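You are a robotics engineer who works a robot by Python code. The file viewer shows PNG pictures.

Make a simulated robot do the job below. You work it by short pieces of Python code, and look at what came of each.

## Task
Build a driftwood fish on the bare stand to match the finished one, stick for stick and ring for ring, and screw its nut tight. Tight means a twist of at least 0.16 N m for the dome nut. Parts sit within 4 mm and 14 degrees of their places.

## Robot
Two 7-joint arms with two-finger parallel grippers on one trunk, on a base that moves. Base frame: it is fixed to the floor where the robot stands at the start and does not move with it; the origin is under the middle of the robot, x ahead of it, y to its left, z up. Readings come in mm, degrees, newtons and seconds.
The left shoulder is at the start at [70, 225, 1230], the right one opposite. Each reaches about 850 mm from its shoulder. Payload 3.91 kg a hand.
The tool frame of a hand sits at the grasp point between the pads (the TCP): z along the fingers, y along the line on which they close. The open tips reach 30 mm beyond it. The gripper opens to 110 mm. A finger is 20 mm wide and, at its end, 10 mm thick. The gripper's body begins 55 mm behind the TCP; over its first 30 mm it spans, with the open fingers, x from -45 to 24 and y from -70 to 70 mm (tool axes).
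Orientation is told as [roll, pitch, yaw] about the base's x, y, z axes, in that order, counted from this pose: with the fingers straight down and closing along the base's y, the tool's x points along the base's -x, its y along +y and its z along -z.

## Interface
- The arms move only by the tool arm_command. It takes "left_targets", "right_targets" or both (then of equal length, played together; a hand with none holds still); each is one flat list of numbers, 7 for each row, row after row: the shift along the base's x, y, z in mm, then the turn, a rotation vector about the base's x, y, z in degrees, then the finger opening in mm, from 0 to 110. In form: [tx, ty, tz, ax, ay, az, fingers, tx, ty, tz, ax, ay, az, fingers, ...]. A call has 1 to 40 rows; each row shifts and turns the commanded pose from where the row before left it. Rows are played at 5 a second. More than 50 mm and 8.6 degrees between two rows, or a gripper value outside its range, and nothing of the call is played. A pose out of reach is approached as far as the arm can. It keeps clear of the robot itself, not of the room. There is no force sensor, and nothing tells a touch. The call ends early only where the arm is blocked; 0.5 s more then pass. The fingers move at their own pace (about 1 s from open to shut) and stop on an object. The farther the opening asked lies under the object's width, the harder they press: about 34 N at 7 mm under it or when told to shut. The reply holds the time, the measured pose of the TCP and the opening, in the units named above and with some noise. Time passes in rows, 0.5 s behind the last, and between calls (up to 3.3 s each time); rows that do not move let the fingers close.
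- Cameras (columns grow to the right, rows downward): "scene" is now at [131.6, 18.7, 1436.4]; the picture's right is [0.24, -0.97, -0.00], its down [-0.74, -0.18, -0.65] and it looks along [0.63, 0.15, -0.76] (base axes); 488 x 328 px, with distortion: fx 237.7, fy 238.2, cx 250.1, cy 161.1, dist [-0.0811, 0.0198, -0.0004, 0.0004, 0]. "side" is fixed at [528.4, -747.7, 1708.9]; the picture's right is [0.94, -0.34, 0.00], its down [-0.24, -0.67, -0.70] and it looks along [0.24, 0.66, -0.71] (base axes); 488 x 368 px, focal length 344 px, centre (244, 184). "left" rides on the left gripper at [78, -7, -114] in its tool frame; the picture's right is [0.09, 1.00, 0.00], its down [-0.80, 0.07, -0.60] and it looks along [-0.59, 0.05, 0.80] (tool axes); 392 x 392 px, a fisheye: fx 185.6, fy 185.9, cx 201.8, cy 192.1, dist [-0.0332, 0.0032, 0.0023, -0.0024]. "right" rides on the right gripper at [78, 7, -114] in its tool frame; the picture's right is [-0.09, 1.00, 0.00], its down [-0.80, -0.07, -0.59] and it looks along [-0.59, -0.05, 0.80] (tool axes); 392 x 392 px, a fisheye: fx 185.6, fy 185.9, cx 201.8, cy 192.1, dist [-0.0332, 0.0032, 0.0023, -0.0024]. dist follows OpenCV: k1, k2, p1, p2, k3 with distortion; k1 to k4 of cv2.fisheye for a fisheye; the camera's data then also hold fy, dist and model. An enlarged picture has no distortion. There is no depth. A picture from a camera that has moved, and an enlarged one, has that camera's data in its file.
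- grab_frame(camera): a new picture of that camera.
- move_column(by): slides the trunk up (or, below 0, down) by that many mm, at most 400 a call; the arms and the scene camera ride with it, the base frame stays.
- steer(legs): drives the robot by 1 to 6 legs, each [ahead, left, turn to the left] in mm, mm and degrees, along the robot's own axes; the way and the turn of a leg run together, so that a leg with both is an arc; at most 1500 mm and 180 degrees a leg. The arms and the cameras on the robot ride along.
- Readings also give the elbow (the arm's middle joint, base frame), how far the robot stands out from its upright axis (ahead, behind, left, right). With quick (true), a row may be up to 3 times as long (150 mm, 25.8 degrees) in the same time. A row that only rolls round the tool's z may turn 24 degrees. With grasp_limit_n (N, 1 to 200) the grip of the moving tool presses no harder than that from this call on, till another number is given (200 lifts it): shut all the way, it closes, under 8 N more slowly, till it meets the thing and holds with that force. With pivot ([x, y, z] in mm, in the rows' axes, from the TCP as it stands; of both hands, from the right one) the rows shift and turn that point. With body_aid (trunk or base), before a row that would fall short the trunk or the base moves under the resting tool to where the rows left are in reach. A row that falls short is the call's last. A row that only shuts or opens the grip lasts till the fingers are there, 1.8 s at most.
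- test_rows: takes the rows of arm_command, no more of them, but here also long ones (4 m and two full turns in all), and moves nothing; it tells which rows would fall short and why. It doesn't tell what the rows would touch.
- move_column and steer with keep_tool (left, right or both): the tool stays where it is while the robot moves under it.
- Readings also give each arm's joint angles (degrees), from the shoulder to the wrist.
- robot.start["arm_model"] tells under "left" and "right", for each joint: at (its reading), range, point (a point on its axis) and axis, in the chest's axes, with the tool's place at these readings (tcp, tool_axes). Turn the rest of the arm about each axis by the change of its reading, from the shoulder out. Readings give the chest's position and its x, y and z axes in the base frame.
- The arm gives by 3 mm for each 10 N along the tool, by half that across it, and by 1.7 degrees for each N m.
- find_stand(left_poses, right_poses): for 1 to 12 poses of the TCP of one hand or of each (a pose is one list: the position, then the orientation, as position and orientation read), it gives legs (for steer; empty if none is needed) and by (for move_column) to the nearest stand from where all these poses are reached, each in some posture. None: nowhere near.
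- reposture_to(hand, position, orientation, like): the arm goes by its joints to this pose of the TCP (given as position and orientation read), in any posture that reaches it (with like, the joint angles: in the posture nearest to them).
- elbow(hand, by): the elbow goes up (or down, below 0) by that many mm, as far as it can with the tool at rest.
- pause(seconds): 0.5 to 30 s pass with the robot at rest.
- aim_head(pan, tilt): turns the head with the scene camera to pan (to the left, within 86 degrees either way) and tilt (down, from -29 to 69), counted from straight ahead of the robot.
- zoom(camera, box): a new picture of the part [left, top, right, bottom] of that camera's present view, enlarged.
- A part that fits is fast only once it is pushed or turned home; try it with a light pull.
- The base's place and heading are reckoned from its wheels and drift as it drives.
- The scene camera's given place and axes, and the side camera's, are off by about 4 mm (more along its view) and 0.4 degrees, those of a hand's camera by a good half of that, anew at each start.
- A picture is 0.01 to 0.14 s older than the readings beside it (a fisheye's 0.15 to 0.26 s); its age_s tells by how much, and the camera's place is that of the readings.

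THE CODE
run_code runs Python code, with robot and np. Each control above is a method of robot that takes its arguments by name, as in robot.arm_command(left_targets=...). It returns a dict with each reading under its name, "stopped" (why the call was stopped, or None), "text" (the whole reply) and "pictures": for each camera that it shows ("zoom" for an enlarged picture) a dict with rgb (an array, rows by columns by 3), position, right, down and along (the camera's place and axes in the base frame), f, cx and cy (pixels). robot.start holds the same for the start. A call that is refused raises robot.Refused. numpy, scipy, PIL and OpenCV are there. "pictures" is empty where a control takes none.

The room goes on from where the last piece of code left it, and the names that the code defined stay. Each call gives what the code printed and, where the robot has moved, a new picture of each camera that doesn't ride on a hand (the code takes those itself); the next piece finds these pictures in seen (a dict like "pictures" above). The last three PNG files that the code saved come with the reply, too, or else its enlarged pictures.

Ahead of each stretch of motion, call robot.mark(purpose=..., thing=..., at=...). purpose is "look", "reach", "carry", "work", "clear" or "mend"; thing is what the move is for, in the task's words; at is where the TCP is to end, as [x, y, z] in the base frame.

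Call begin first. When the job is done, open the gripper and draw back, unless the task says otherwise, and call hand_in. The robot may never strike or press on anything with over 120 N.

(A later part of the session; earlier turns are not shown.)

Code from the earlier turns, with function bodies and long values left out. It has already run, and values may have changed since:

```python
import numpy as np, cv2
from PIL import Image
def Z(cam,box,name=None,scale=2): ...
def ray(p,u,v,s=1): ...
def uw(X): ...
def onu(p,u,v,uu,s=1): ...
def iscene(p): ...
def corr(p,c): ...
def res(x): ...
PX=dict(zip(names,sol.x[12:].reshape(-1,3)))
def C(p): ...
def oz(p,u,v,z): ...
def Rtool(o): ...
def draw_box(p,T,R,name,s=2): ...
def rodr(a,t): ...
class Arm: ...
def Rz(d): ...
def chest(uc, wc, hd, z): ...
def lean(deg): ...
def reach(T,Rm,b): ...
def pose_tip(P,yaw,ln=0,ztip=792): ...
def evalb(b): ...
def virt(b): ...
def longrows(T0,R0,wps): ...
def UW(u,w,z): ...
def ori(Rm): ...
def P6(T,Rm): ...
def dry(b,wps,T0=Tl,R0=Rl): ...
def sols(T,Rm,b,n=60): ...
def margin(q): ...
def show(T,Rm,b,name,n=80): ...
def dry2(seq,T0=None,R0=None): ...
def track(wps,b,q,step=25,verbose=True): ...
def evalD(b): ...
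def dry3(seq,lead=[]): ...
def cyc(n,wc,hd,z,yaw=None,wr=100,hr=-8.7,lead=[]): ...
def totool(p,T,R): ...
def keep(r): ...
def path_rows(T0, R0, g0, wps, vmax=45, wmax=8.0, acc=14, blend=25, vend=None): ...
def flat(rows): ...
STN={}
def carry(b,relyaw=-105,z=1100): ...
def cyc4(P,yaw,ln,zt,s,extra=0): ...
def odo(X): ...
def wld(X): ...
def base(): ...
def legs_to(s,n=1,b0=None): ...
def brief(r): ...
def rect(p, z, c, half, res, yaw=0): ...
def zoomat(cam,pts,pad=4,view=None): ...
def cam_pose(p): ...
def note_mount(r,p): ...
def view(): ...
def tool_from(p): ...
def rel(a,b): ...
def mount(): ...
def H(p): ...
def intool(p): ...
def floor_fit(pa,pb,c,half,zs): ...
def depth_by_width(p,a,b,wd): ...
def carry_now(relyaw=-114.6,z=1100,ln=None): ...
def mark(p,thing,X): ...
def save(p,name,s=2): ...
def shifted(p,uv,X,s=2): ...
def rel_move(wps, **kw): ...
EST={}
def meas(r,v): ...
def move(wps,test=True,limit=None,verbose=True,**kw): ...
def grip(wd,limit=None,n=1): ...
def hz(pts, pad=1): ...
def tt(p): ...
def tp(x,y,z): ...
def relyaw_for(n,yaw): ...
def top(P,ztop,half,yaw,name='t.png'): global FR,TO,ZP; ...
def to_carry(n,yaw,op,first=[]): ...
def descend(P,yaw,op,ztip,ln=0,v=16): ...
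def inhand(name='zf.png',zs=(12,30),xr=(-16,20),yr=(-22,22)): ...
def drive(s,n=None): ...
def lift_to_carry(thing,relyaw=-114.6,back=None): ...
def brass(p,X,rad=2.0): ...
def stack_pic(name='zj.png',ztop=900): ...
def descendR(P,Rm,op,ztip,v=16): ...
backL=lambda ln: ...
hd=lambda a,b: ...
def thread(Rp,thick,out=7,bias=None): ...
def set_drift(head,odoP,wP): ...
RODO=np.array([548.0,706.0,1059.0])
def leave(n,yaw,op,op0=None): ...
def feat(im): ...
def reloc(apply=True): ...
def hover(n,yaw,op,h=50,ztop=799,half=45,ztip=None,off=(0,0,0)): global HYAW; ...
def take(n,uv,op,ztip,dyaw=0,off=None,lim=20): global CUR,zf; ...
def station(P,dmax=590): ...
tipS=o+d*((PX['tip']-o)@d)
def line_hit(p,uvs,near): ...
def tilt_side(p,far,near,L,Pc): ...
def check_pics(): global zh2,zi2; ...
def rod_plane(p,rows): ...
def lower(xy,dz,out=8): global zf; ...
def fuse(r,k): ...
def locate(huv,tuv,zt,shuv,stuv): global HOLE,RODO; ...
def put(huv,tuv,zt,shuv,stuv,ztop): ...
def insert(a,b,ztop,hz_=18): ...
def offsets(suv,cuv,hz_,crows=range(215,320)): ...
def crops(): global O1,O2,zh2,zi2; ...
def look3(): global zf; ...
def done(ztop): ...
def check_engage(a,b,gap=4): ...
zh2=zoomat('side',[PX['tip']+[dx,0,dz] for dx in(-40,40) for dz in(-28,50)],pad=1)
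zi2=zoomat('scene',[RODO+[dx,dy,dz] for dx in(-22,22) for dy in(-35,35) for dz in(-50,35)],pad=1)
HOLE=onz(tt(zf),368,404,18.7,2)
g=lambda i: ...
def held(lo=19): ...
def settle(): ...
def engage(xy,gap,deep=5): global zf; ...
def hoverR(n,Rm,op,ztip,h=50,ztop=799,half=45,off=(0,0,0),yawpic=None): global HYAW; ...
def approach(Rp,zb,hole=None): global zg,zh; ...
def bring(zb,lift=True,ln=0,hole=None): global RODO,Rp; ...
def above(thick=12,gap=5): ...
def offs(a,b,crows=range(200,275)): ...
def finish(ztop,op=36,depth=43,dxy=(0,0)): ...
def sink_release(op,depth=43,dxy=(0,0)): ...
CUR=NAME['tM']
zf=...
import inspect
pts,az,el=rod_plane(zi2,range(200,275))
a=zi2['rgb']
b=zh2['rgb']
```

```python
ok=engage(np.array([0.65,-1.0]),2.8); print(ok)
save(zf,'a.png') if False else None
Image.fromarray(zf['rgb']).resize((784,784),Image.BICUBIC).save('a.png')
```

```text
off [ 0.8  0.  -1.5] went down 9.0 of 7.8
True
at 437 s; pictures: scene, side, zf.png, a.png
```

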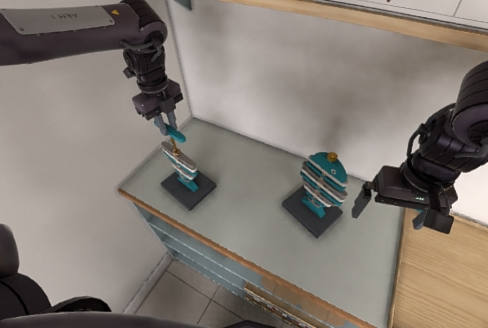

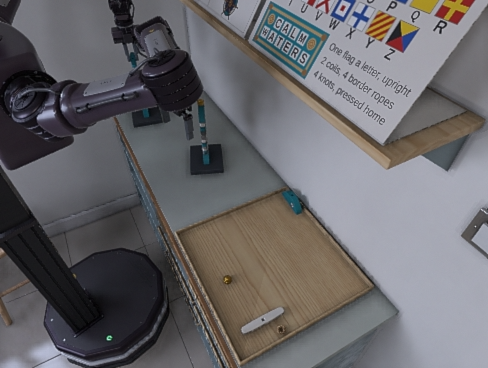

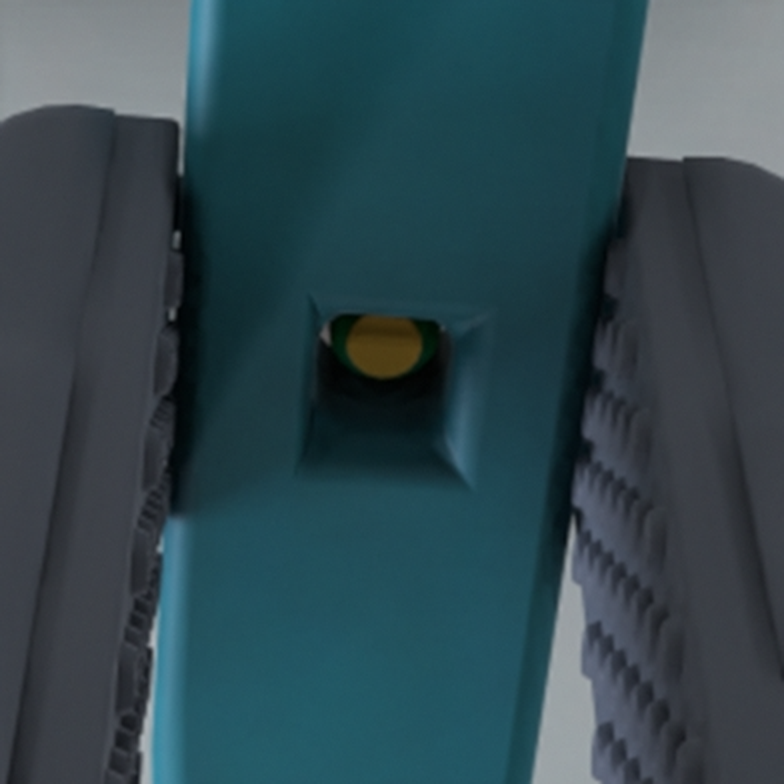

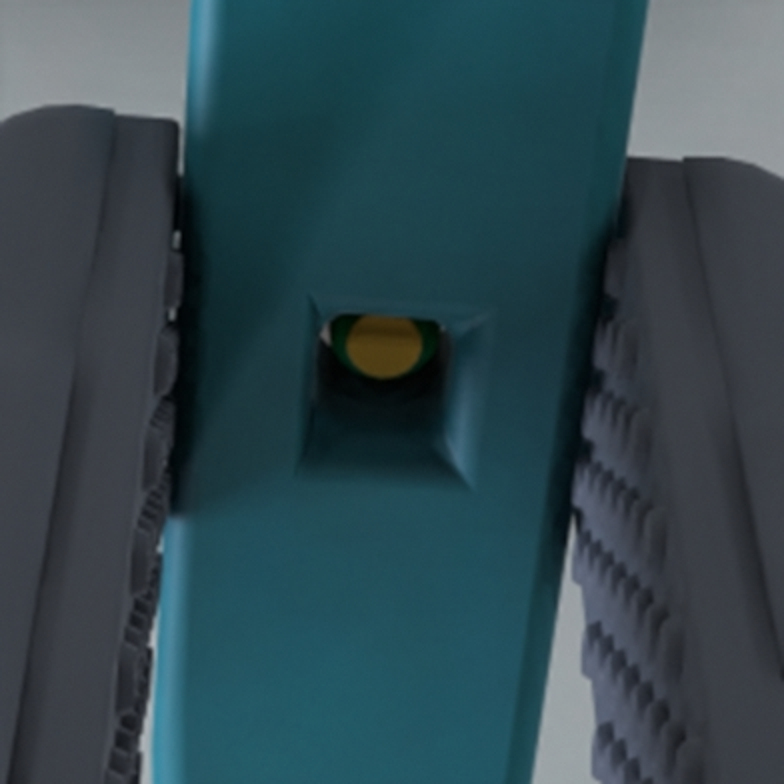

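```python
done(979)
```

```text
sank 71.4 of 71.2
grip 36.4 t 439.5 off [-1.6 -1.3 -0.5]
DR [-10.6 -25.7   5. ]
at 440 s; pictures: scene, side, zj.png
```

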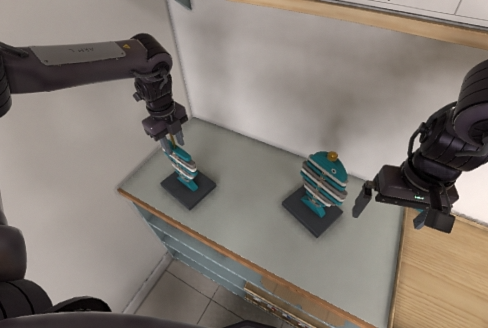

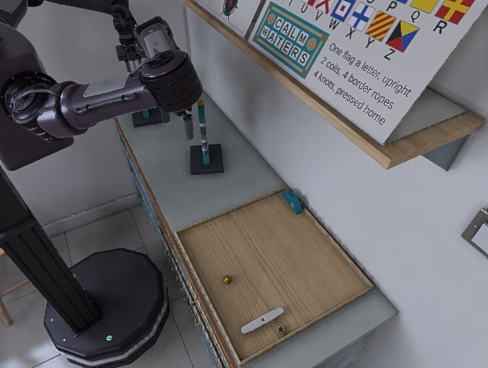

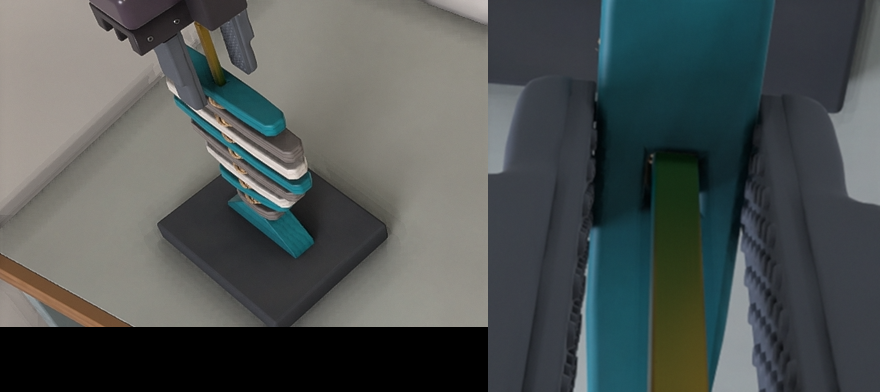

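```python
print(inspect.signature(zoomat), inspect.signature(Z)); print(PX['rG'],uw(PX['rG']),PX['wM'],uw(PX['wM']),STN['rG'],STN['wM'])
Z('side',[225,290,305,350],'a.png')
```

```text
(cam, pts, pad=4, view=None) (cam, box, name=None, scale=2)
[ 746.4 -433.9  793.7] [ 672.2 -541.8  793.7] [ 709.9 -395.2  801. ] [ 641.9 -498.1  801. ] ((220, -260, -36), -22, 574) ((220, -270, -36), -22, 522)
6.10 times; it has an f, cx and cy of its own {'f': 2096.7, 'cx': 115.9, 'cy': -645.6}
at 440 s; pictures: a.png
```

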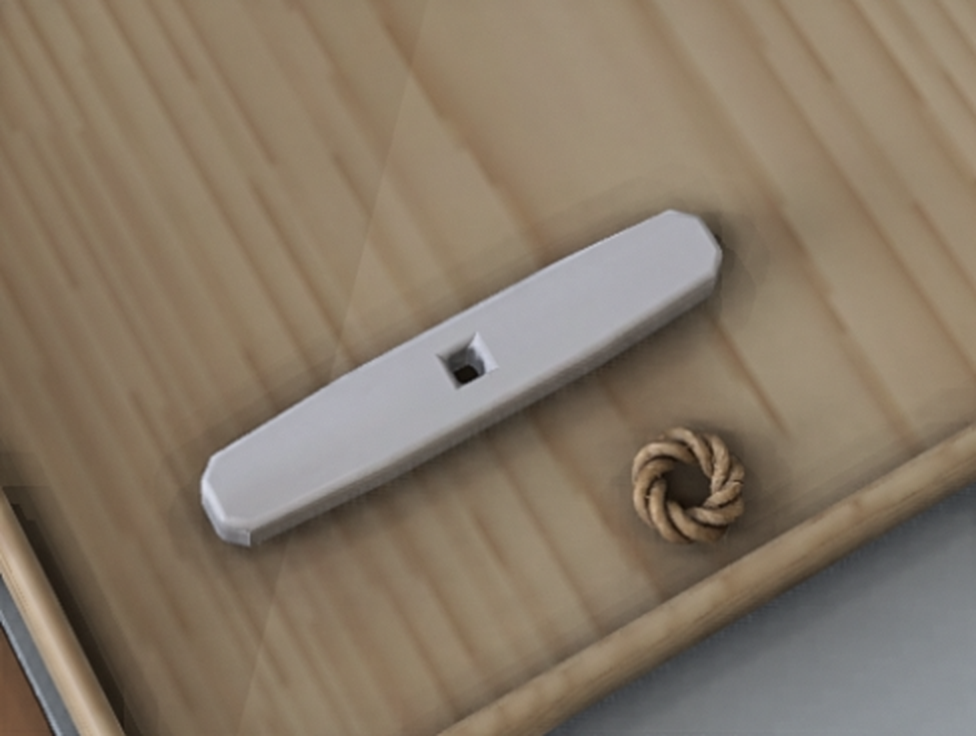

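```python
leave('rG',-81.3,36); hover('rG',-81.3,36,h=45,ztop=790.6,half=35,ztip=787.8)
```

```text
13 rows t 442.4 at [ 386.6  519.2 1100.2] off [ 0.4 -1.8  0.7] [0.42, -0.06, 0.11] grip 36.4 j [131, 55, -122, 131, -78, 18, 107] elb [ 304.  632. 1413.]
legs [[-1.8, -195.2, -25.15], [81.3, -177.4, -25.15]] landed off [ 0.1 -1.1  0.9] t 446.0 hand off [ 1.1 -2.1  0.5]
reloc shift [-5.3  0.8  0. ] turn 0.0 score 0.78
DR [-15.9 -25.    5. ]
11 rows t 448.7 at [ 765.3 -392.   862.6] off [-0.4  0.2 -0.8] [-0.06, 0.07, -0.04] grip 36.4 j [89, 2, -128, 67, -54, 13, 104] elb [ 654. -294. 1284.]
mm per px 0.09722222222222222
at 449 s; pictures: scene, side, t.png
```

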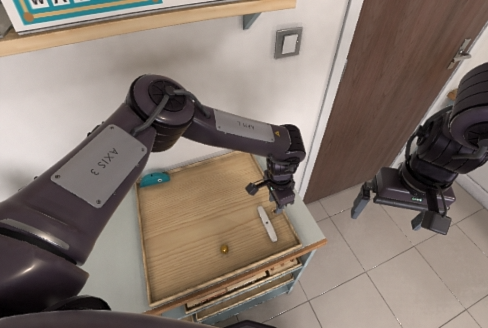

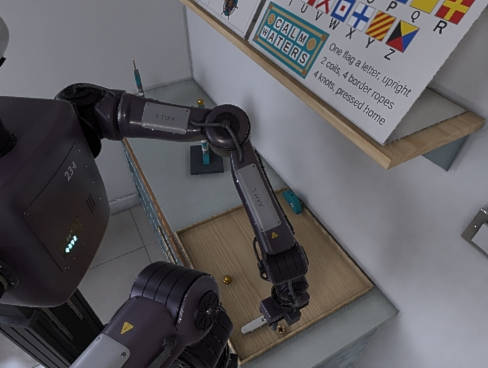

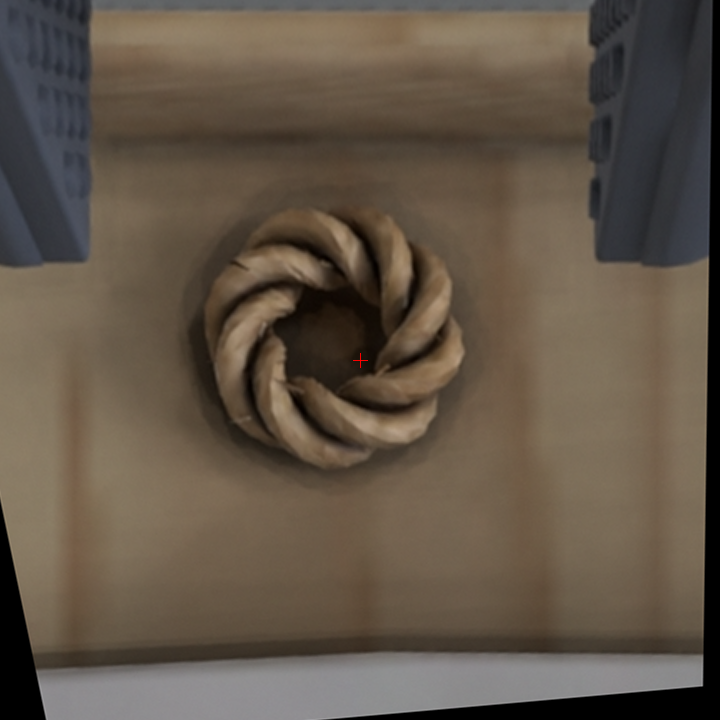

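```python
take('rG',(334,338),36,787.8,lim=18)
```

```text
off model [ 3.  -1.5]
4 rows t 450.1 at [ 768.4 -393.7  817.6] off [-0.2 -0.3 -0.7] [-0.11, 0.04, -0.08] grip 36.4 j [82, -1, -128, 57, -53, 12, 100] elb [ 642. -303. 1243.]
grip 23.1 t 451.8 off [-0.3 -0.   0.7]
at 452 s; pictures: scene, side, zf.png
```

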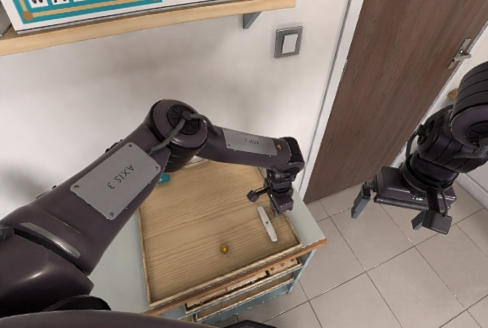

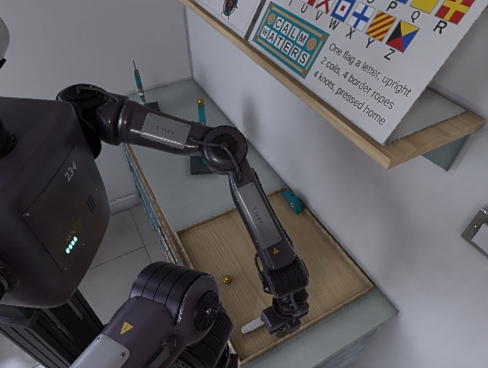

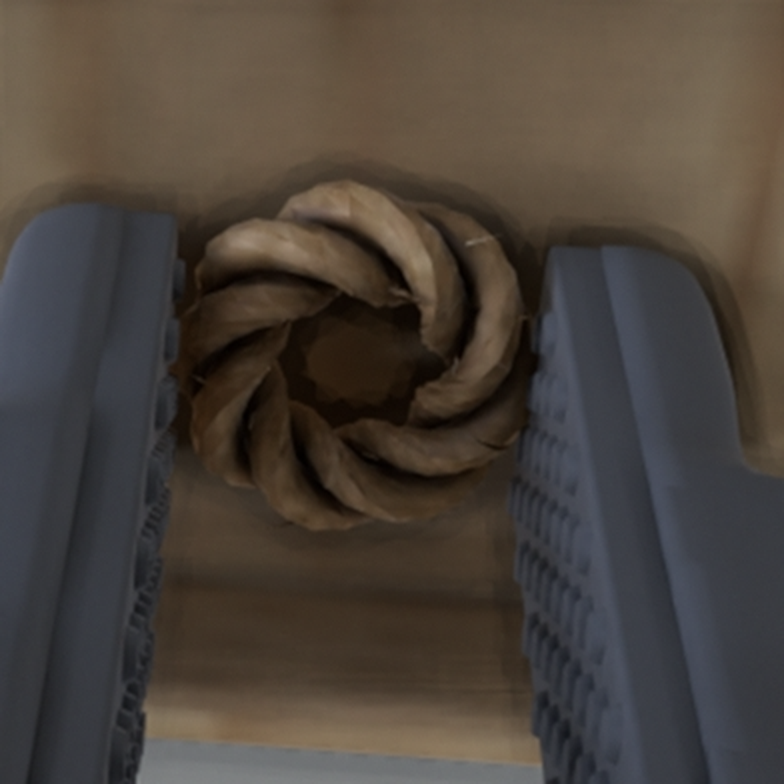

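```python
bring(31)
```

```text
12 rows t 454.7 at [ 690.8 -153.1 1099.8] off [-1.  -0.6 -0.8] [-0.27, 0.11, 0.22] grip 23.1 j [135, 55, -127, 131, -75, 19, 46] elb [ 661.   -2. 1422.]
legs [[-82.1, 180.2, 24.05], [-1.6, 198.0, 24.05]] landed off [ 1.6  7.9 -0.5] t 458.2 hand off [-0.4 -2.1 -1.4]
8 rows t 460.8 at [ 453.   721.5 1112.6] off [-0.1 -1.9 -1.5] [0.22, 0.03, -0.03] grip 23.1 j [131, 52, -137, 90, -78, 24, 6] elb [ 340.  628. 1420.]
settled by [-0.  -0.   0.1]
at 461 s; pictures: scene, side, zg.png, zh.png
```

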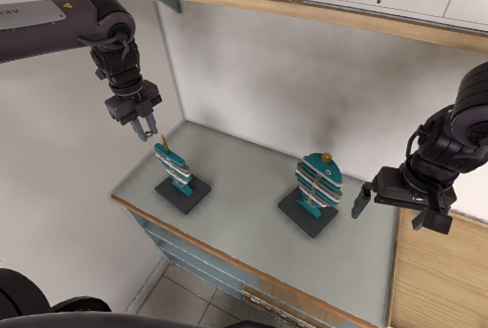

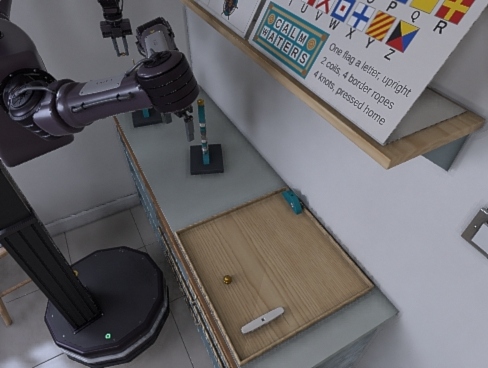

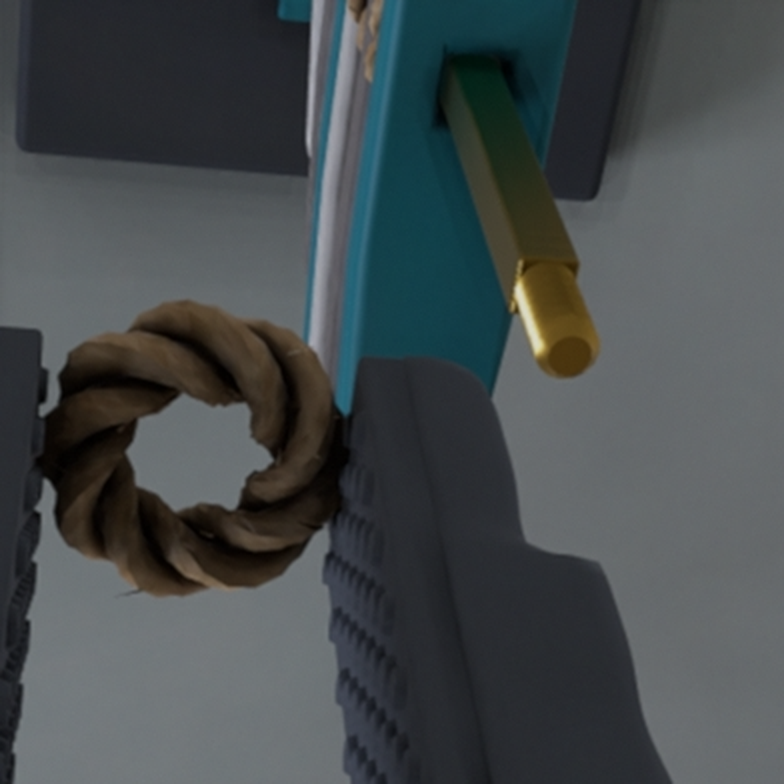

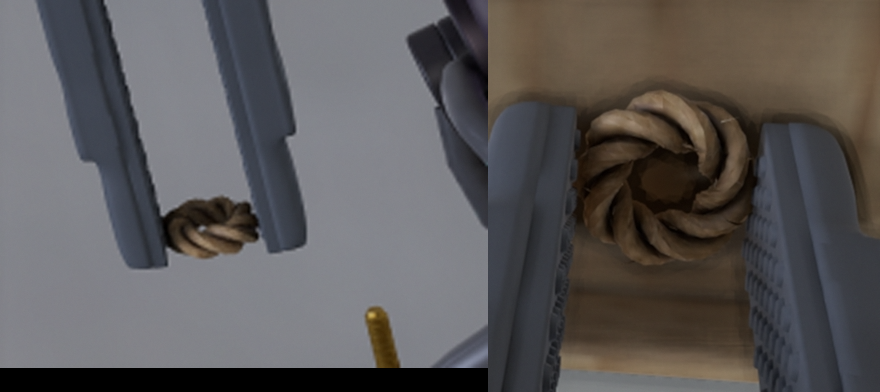

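```python
BIAS=np.array([0,0.3,0]); locate((197,451),(569,355),27,(210.5,227),(376,312)); above(4,5)
```

```text
first z 1057.1
hole [ 2.5  0.2 25.9] tip [ 488.2  723.  1058.3] [0.47, 0.47] moved [ 2.1 -0.7  0.3]
5 rows t 462.7 at [ 488.   720.6 1093. ] off [-0.4 -0.5 -0.3] [0.14, 0.01, 0.1] grip 23.1 j [126, 46, -136, 84, -73, 26, 8] elb [ 372.  610. 1417.]
settled by [-0.  -0.2  0.3]
at 463 s; pictures: scene, side, zh.png
```

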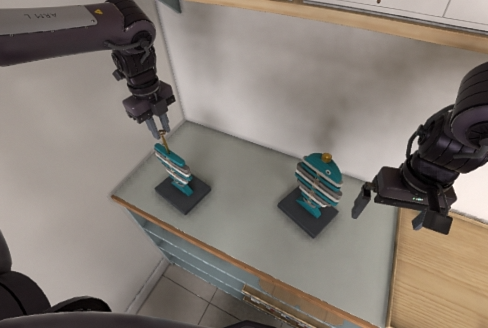

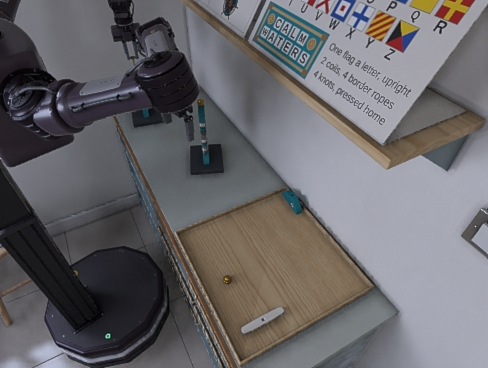

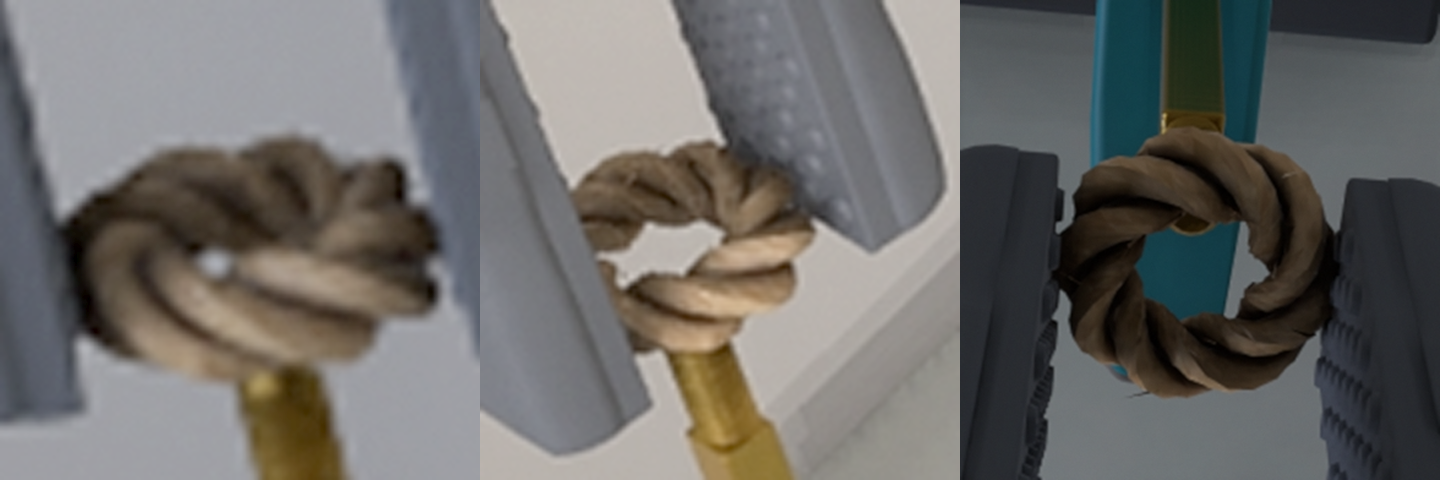

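```python
pts,az,el=rod_plane(zi2,range(170,275)); print(np.array(pts)[::6].tolist())
a=zi2['rgb']; Image.fromarray(a).resize((a.shape[1]*2,a.shape[0]*2),Image.BICUBIC).save('a.png')
print(offs((250,258),(674,247),range(175,255))); print((EST['m']+EST['R']@HOLE-RODO))
```

```text
[[236.19968903900195, 170.5], [238.5711734958806, 176.5], [240.99035000804486, 182.5], [243.55876553332598, 188.5], [245.9206192993113, 194.5], [248.30259116507108, 200.5], [250.61935127431462, 206.5], [252.98169208824976, 212.5], [255.45144983141483, 218.5], [257.753483266703, 224.5], [260.13011603433904, 230.5], [262.52070269684395, 236.5], [265.0297674547886, 242.5], [267.446833708335, 248.5], [269.760060426723, 254.5], [272.00440236006307, 260.5], [273.9965578913408, 266.5], [276.03327977084257, 272.5]]
laterals 0.08 -1.15 hole - rod [-0.2 -3.3] height over tip 9.1 expected 9.3
[-0.2 -3.3]
[-0.4 -0.5  9. ]
at 463 s; pictures: a.png
```

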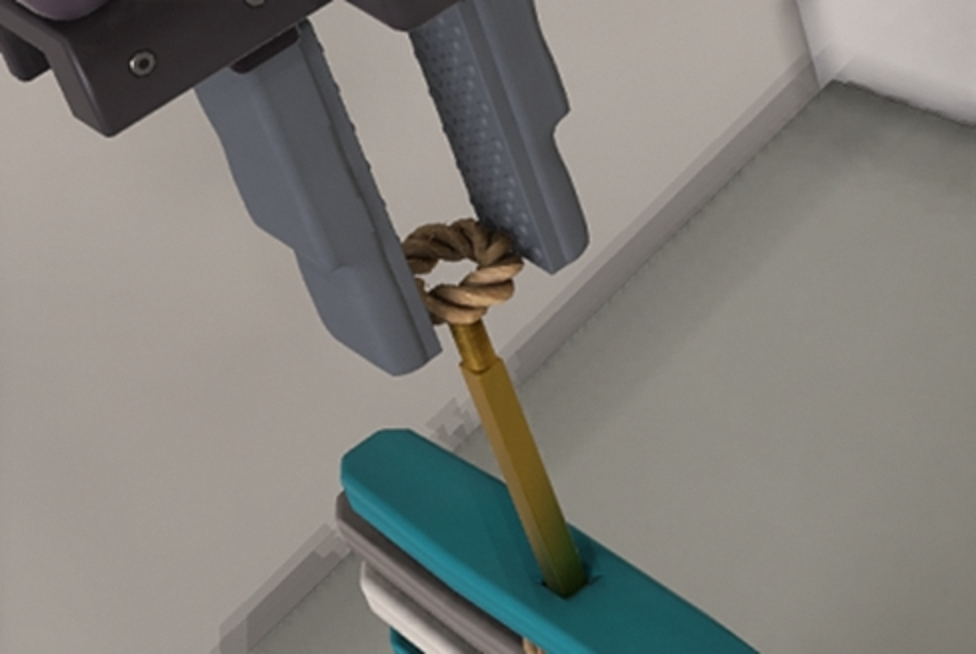

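```python
ok=engage(np.array([-0.25,-0.6]),9.1); print(ok)
```

```text
off [-0.9 -1.2  0.5] went down 13.7 of 14.1
True
at 465 s; pictures: scene, side, zf.png
```

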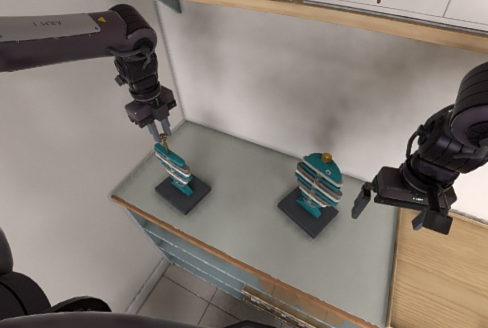

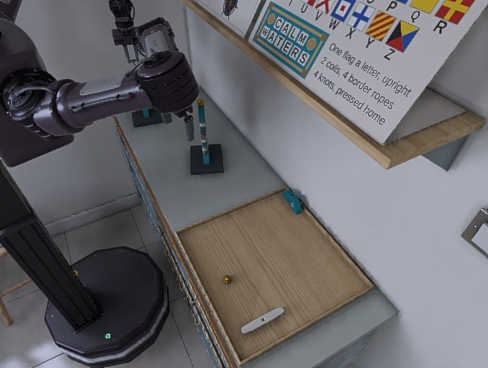

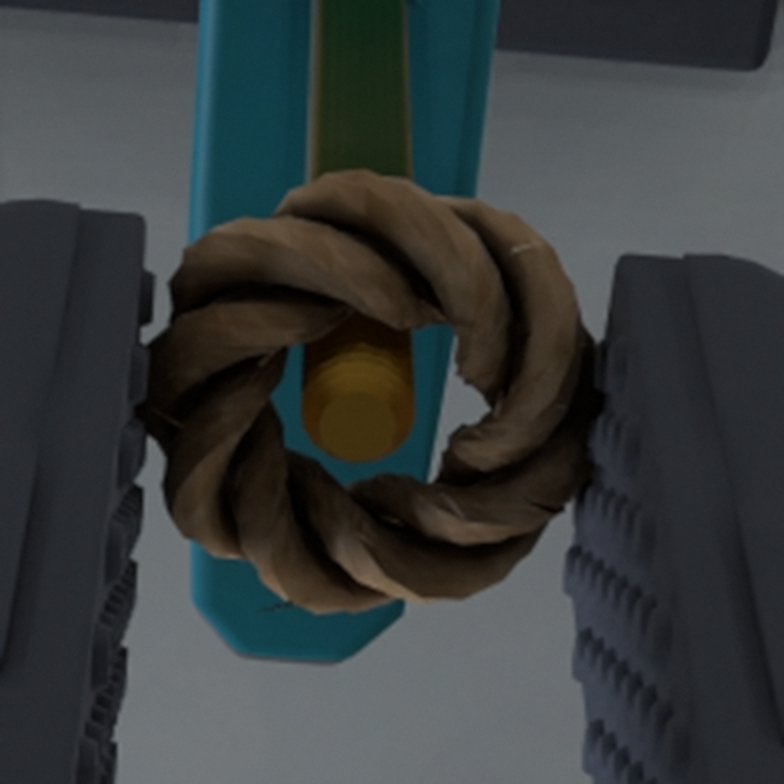

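```python
mark('carry',CUR,RODO+[0,0,-41]); RODO[:2]=(EST['T']+EST['R']@HOLE)[:2]; finish(986,depth=41)
```

```text
sank 61.2 of 61.8
grip 36.3 t 467.0 off [2.1 0.1 0.3]
DR [-13.9 -25.3   5. ]
at 467 s; pictures: scene, side, zj.png
```

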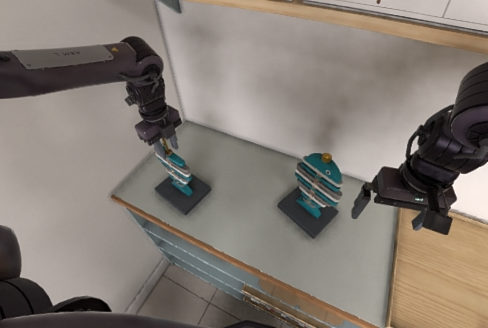

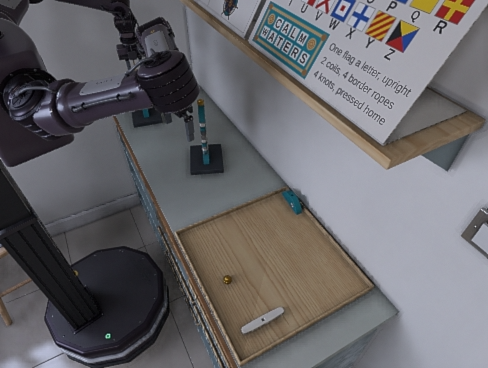

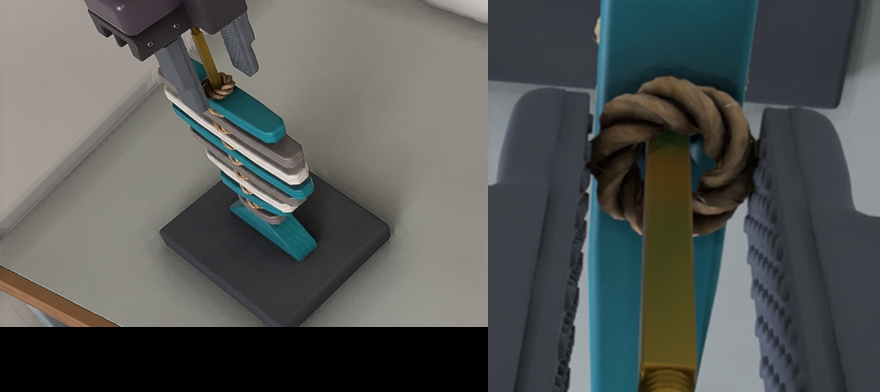

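```python
leave('wM',-170.6,38); hover('wM',-170.6,38,h=45,ztop=798.5,half=72,ztip=787.6)
```

```text
10 rows t 469.4 at [ 395.4  525.2 1100.2] off [-1.9 -0.   0.6] [0.03, -0.07, -0.18] grip 38.3 j [132, 57, -124, 131, -78, 18, 16] elb [ 318.  636. 1411.]
legs [[0.4, -205.6, -24.25], [84.8, -187.3, -24.25]] landed off [-1.9 -5.1  0.9] t 472.9 hand off [ 2.  -2.8  0. ]
reloc shift [-3.9  3.2  0. ] turn 0.4 score 0.75
DR [-18.8 -27.8   5.4]
10 rows t 476.0 at [ 727.  -353.3  862.4] off [ 3.2  2.  -0.7] [0.14, -0.1, -0.12] grip 38.3 j [90, 13, -127, 84, -53, 4, 19] elb [ 679. -264. 1298.]
mm per px 0.2
at 476 s; pictures: scene, side, t.png
```

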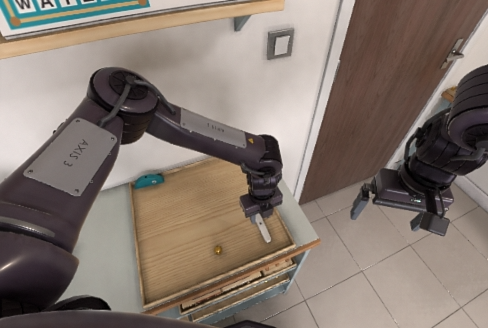

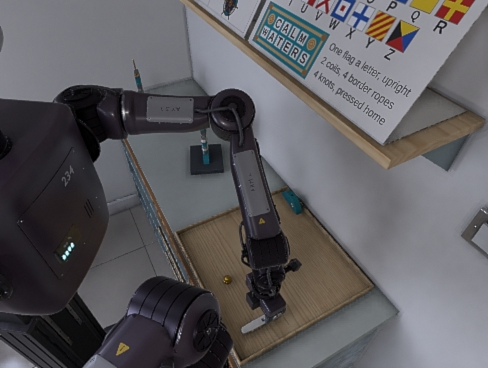

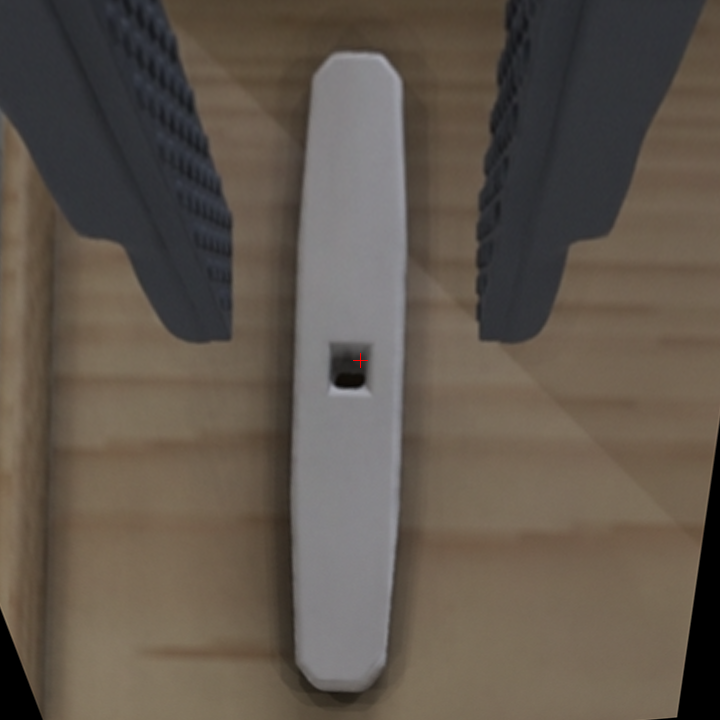

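```python
take('wM',(351,369),38,787.5,dyaw=-1.5,lim=34)
```

```text
off model [ 2.2 -1.3]
4 rows t 477.1 at [ 727.  -355.3  817.4] off [-1.2  1.7 -0.5] [-0.31, 0.14, -0.0] grip 38.3 j [86, 11, -129, 79, -50, 3, 15] elb [ 670. -273. 1267.]
grip 21.6 t 477.8 off [ 0.1 -0.1 -0. ]
at 478 s; pictures: scene, side, zf.png
```

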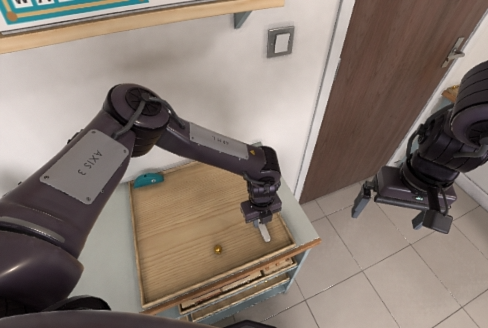

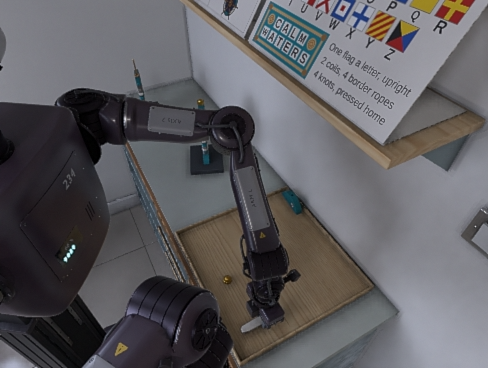

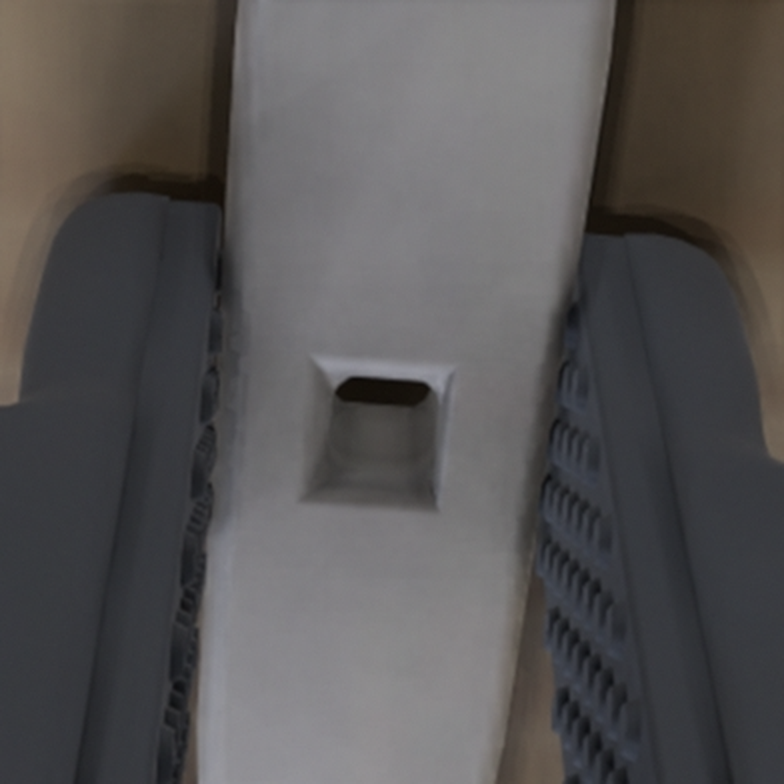

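```python
bring(31.5)
```

```text
11 rows t 481.1 at [ 688.  -166.1 1100.2] off [-0.8 -0.4  0.8] [-0.2, -0.09, 0.16] grip 21.6 j [132, 57, -123, 131, -78, 18, 45] elb [ 662.  -17. 1410.]
legs [[-83.4, 186.0, 24.25], [0.4, 203.8, 24.25]] landed off [ 0.8  0.9 -0.8] t 484.7 hand off [-2.2  3.7 -0.5]
8 rows t 486.6 at [ 445.6  723.1 1113. ] off [ 1.1  0.1 -1.6] [0.0, 0.03, -0.23] grip 21.6 j [130, 53, -136, 88, -79, 23, 4] elb [ 340.  623. 1415.]
settled by [ 0.  -0.3  0.1]
at 487 s; pictures: scene, side, zg.png, zh.png
```

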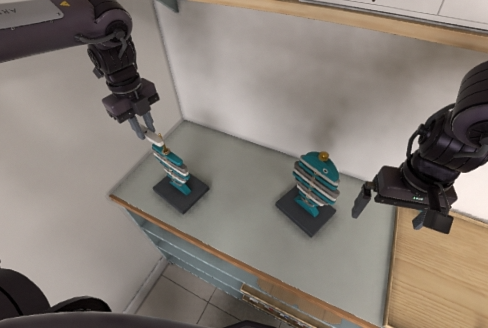

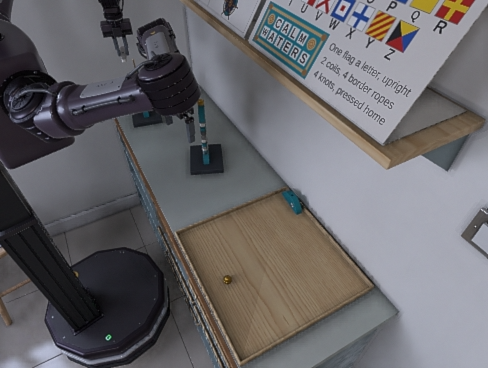

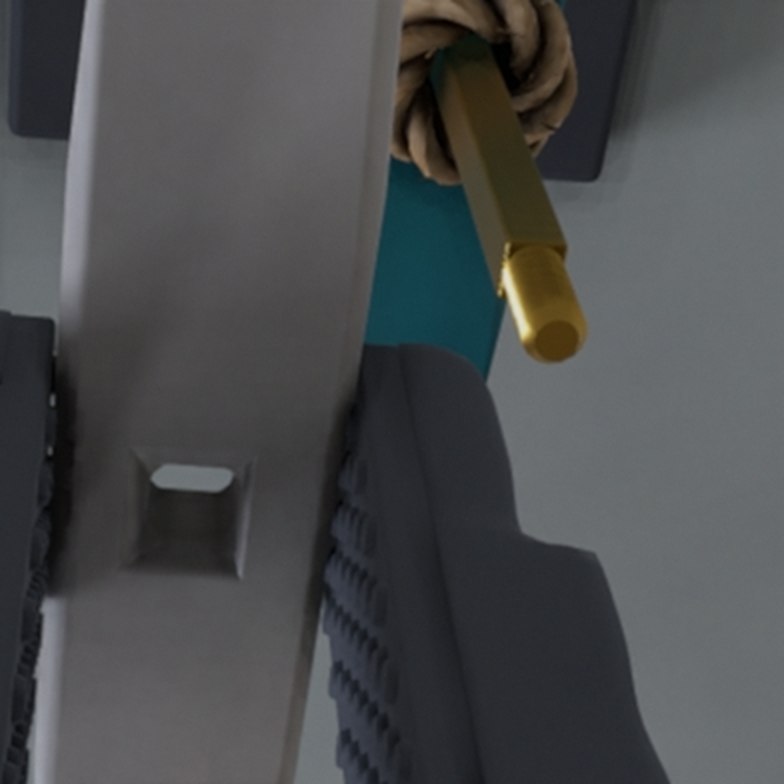

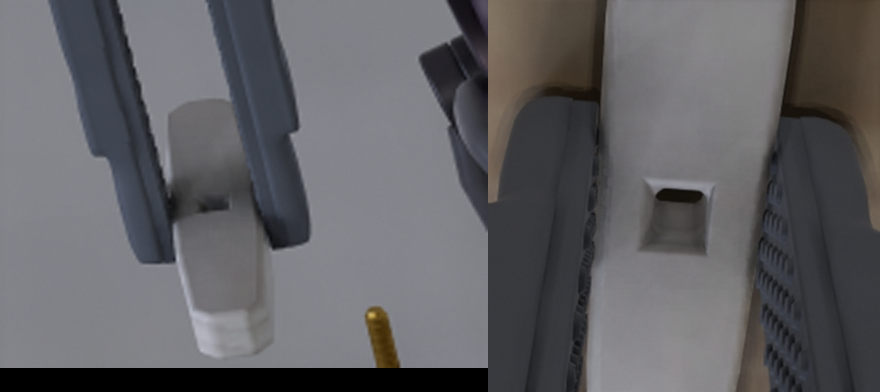

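```python
BIAS=np.array([0,0.5,0]); locate((188.5,513),(557,341),19.3,(214,203),(376,312)); above(12.5,5)
```

```text
first z 1058.3
hole [ 0.1 -0.5 19. ] tip [ 478.4  724.6 1058.6] [0.02, 0.02] moved [0.5 0.2 0.6]
5 rows t 489.0 at [ 478.5  725.  1095.3] off [-1.4 -0.5  0.6] [-0.05, 0.02, 0.3] grip 21.6 j [126, 47, -136, 82, -75, 26, 5] elb [ 373.  609. 1414.]
settled by [-0.   0.   0.2]
at 489 s; pictures: scene, side, zh.png
```

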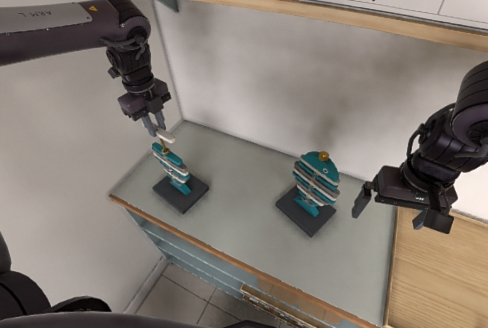

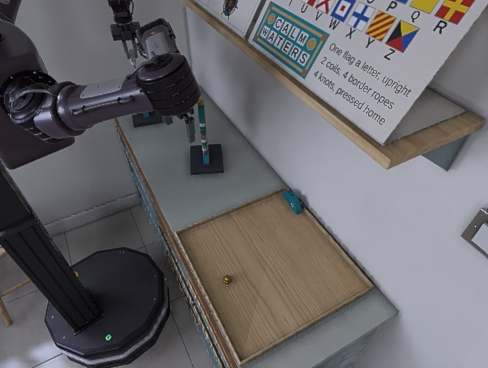

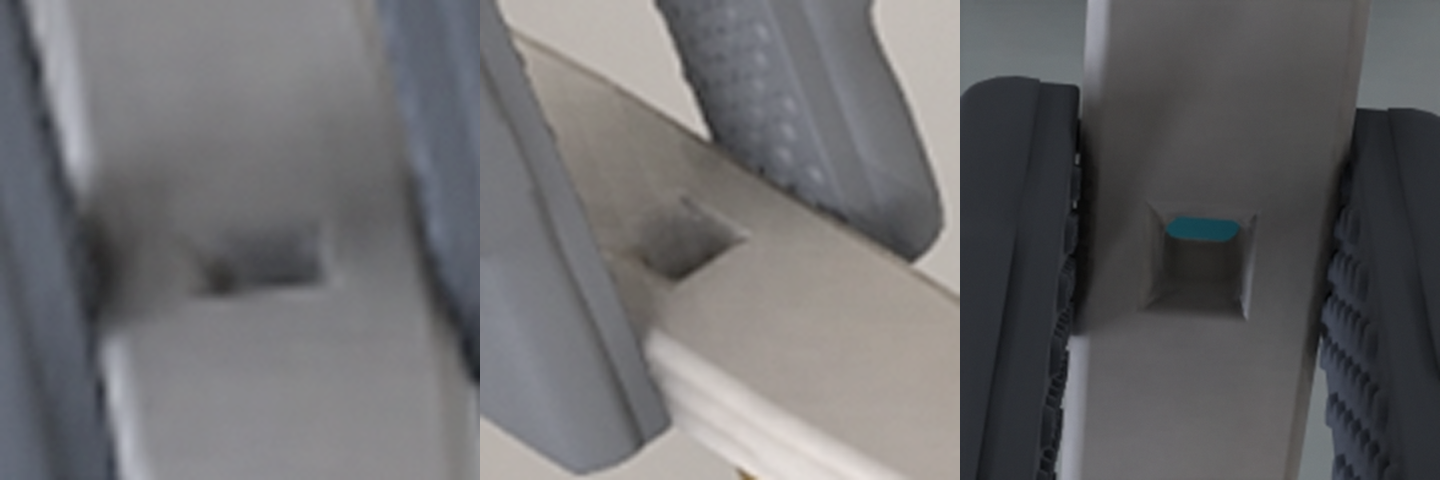

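```python
pts,az,el=rod_plane(zi2,range(170,275)); print(np.array(pts)[::6].round(1).tolist())
print(offs((257,261),(678,244),range(190,256))); print((EST['m']+EST['R']@HOLE-RODO))
```

```text
[[235.0, 174.5], [239.5, 180.5], [245.8, 186.5], [249.5, 192.5], [252.0, 198.5], [254.4, 204.5], [256.8, 210.5], [259.2, 216.5], [261.6, 222.5], [264.1, 228.5], [266.6, 234.5], [269.2, 240.5], [271.7, 246.5], [278.1, 254.5]]
laterals 0.83 0.23 hole - rod [-0.9 -1.5] height over tip 17.6 expected 18.9
[-0.9 -1.5]
[-1.5  0.  18.2]
at 489 s; pictures: none, as the robot has not moved
```

```python
xy=offs((257,261),(678,244),range(188,249)); xy2=(EST['m']+EST['R']@HOLE-RODO)[:2]
c=np.array([0.75*xy[0]+0.25*xy2[0],0.4*xy[1]+0.6*xy2[1]]); print(c)
ok=engage(0.85*c,5); print(ok)
```

```text
laterals 0.83 0.33 hole - rod [-0.9 -1.2] height over tip 17.5 expected 18.9
[-1.  -0.5]
off [-1.2 -0.9  0.2] went down 10.3 of 10
True
at 491 s; pictures: scene, side, zf.png
```

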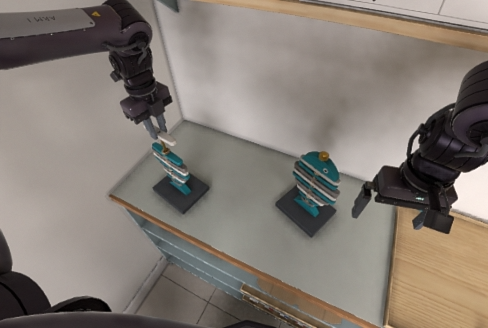

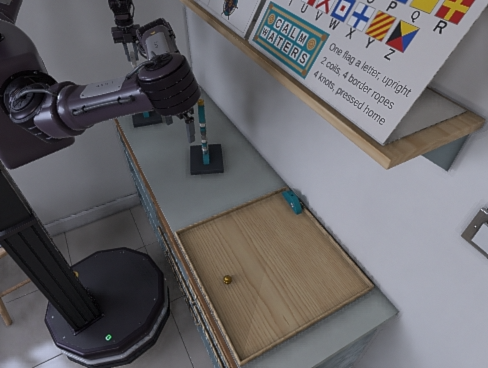

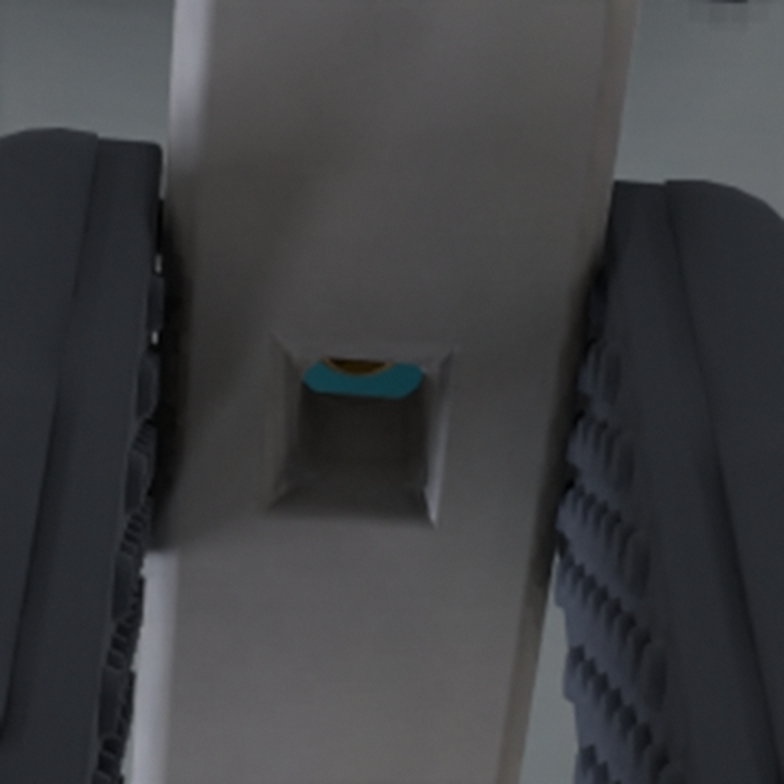

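```python
look3(); print(EST['m']+EST['R']@HOLE-RODO)
```

```text
[-1.  -0.2  8. ]
at 491 s; pictures: zh.png
```

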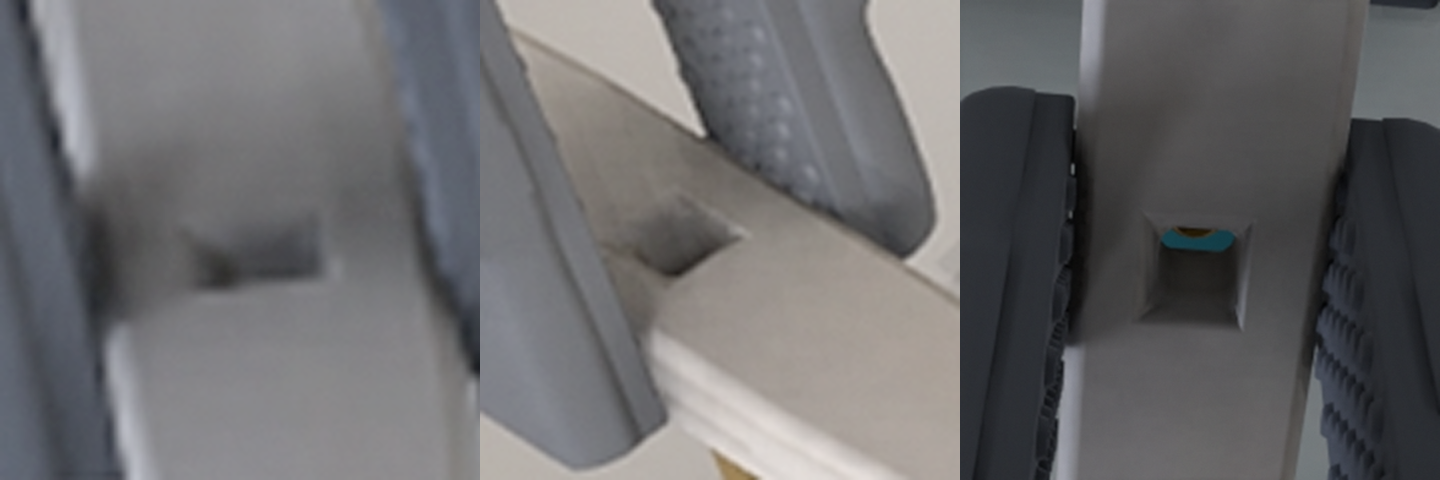

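```python
pts,az,el=rod_plane(zi2,range(150,275)); print(np.array(pts)[::6].round(1).tolist())
try: print(offs((255,254),(673,239),range(166,230)))
except Exception as e: print(e)
a=zi2['rgb']; Image.fromarray(a).resize((a.shape[1]*2,a.shape[0]*2),Image.BICUBIC).save('a.png'); print({k:v for k,v in zf.items() if k in('age_s',)})
```

```text
[[239.9, 190.5], [245.9, 196.5], [251.9, 202.5], [256.7, 208.5], [259.1, 214.5], [261.6, 220.5], [264.0, 226.5], [266.4, 232.5], [269.1, 238.5], [271.5, 244.5], [274.1, 250.5]]
rod not seen
{'age_s': 0.216}
at 491 s; pictures: a.png
```

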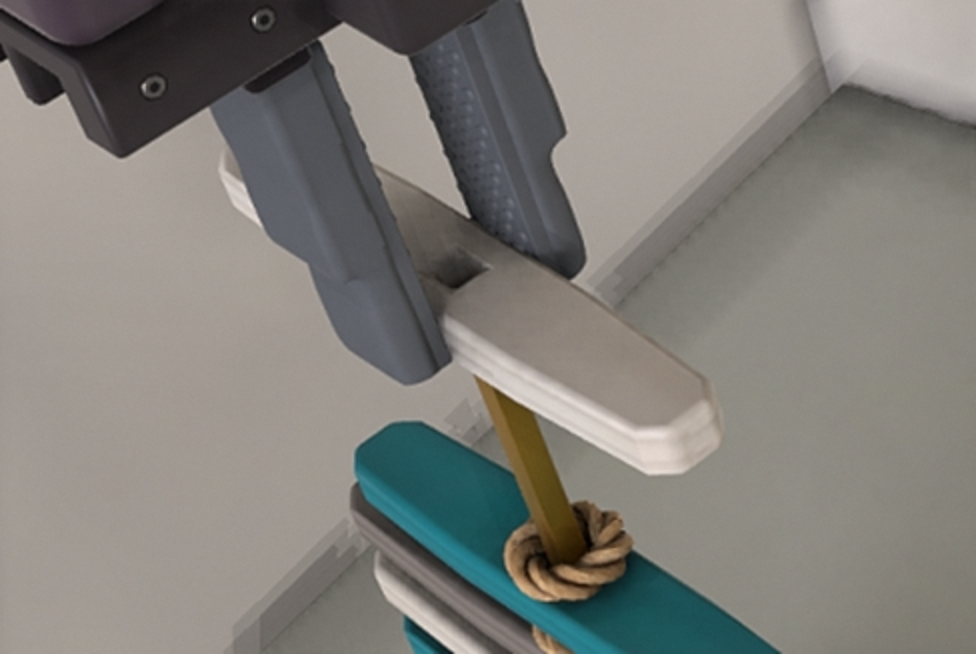

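```python
def offsets(suv,cuv,hz_,crows=range(215,320)):
    A=[];b=[]
    o,d=ray(C(zh2),*suv,2); a0=np.arctan2(*(tipS-o)[1::-1]); D=np.linalg.norm((tipS-o)[:2]); e=(np.arctan2(d[1],d[0])-a0)*D
    A.append([-np.sin(a0),np.cos(a0)]); b.append(e)
    pts,az,el=rod_plane(zi2,crows); o,d=ray(zi2,*cuv,2); a1=np.median(az)
    D=np.linalg.norm((RODO-o)[:2]); e2=(np.arctan2(d[1],d[0])-a1)*D; A.append([-np.sin(a1),np.cos(a1)]); b.append(e2)
    if len(az)<15: raise RuntimeError('rod not seen')
    xy=np.linalg.solve(A,b); o,d=ray(C(zh2),*suv,2); P=o+d*(tipS[1]+xy[1]-o[1])/d[1]
    print('laterals',round(e,2),round(e2,2),'hole - rod',xy,'height over tip',round(P[2]-tipS[2],1),'expected',round(hz_,1)); return xy
print(offs((255,254),(673,239),range(209,246)))
```

```text
laterals 0.44 0.0 hole - rod [-0.5 -1.1] height over tip 7.4 expected 8.6
[-0.5 -1.1]
at 491 s; pictures: none, as the robot has not moved
```

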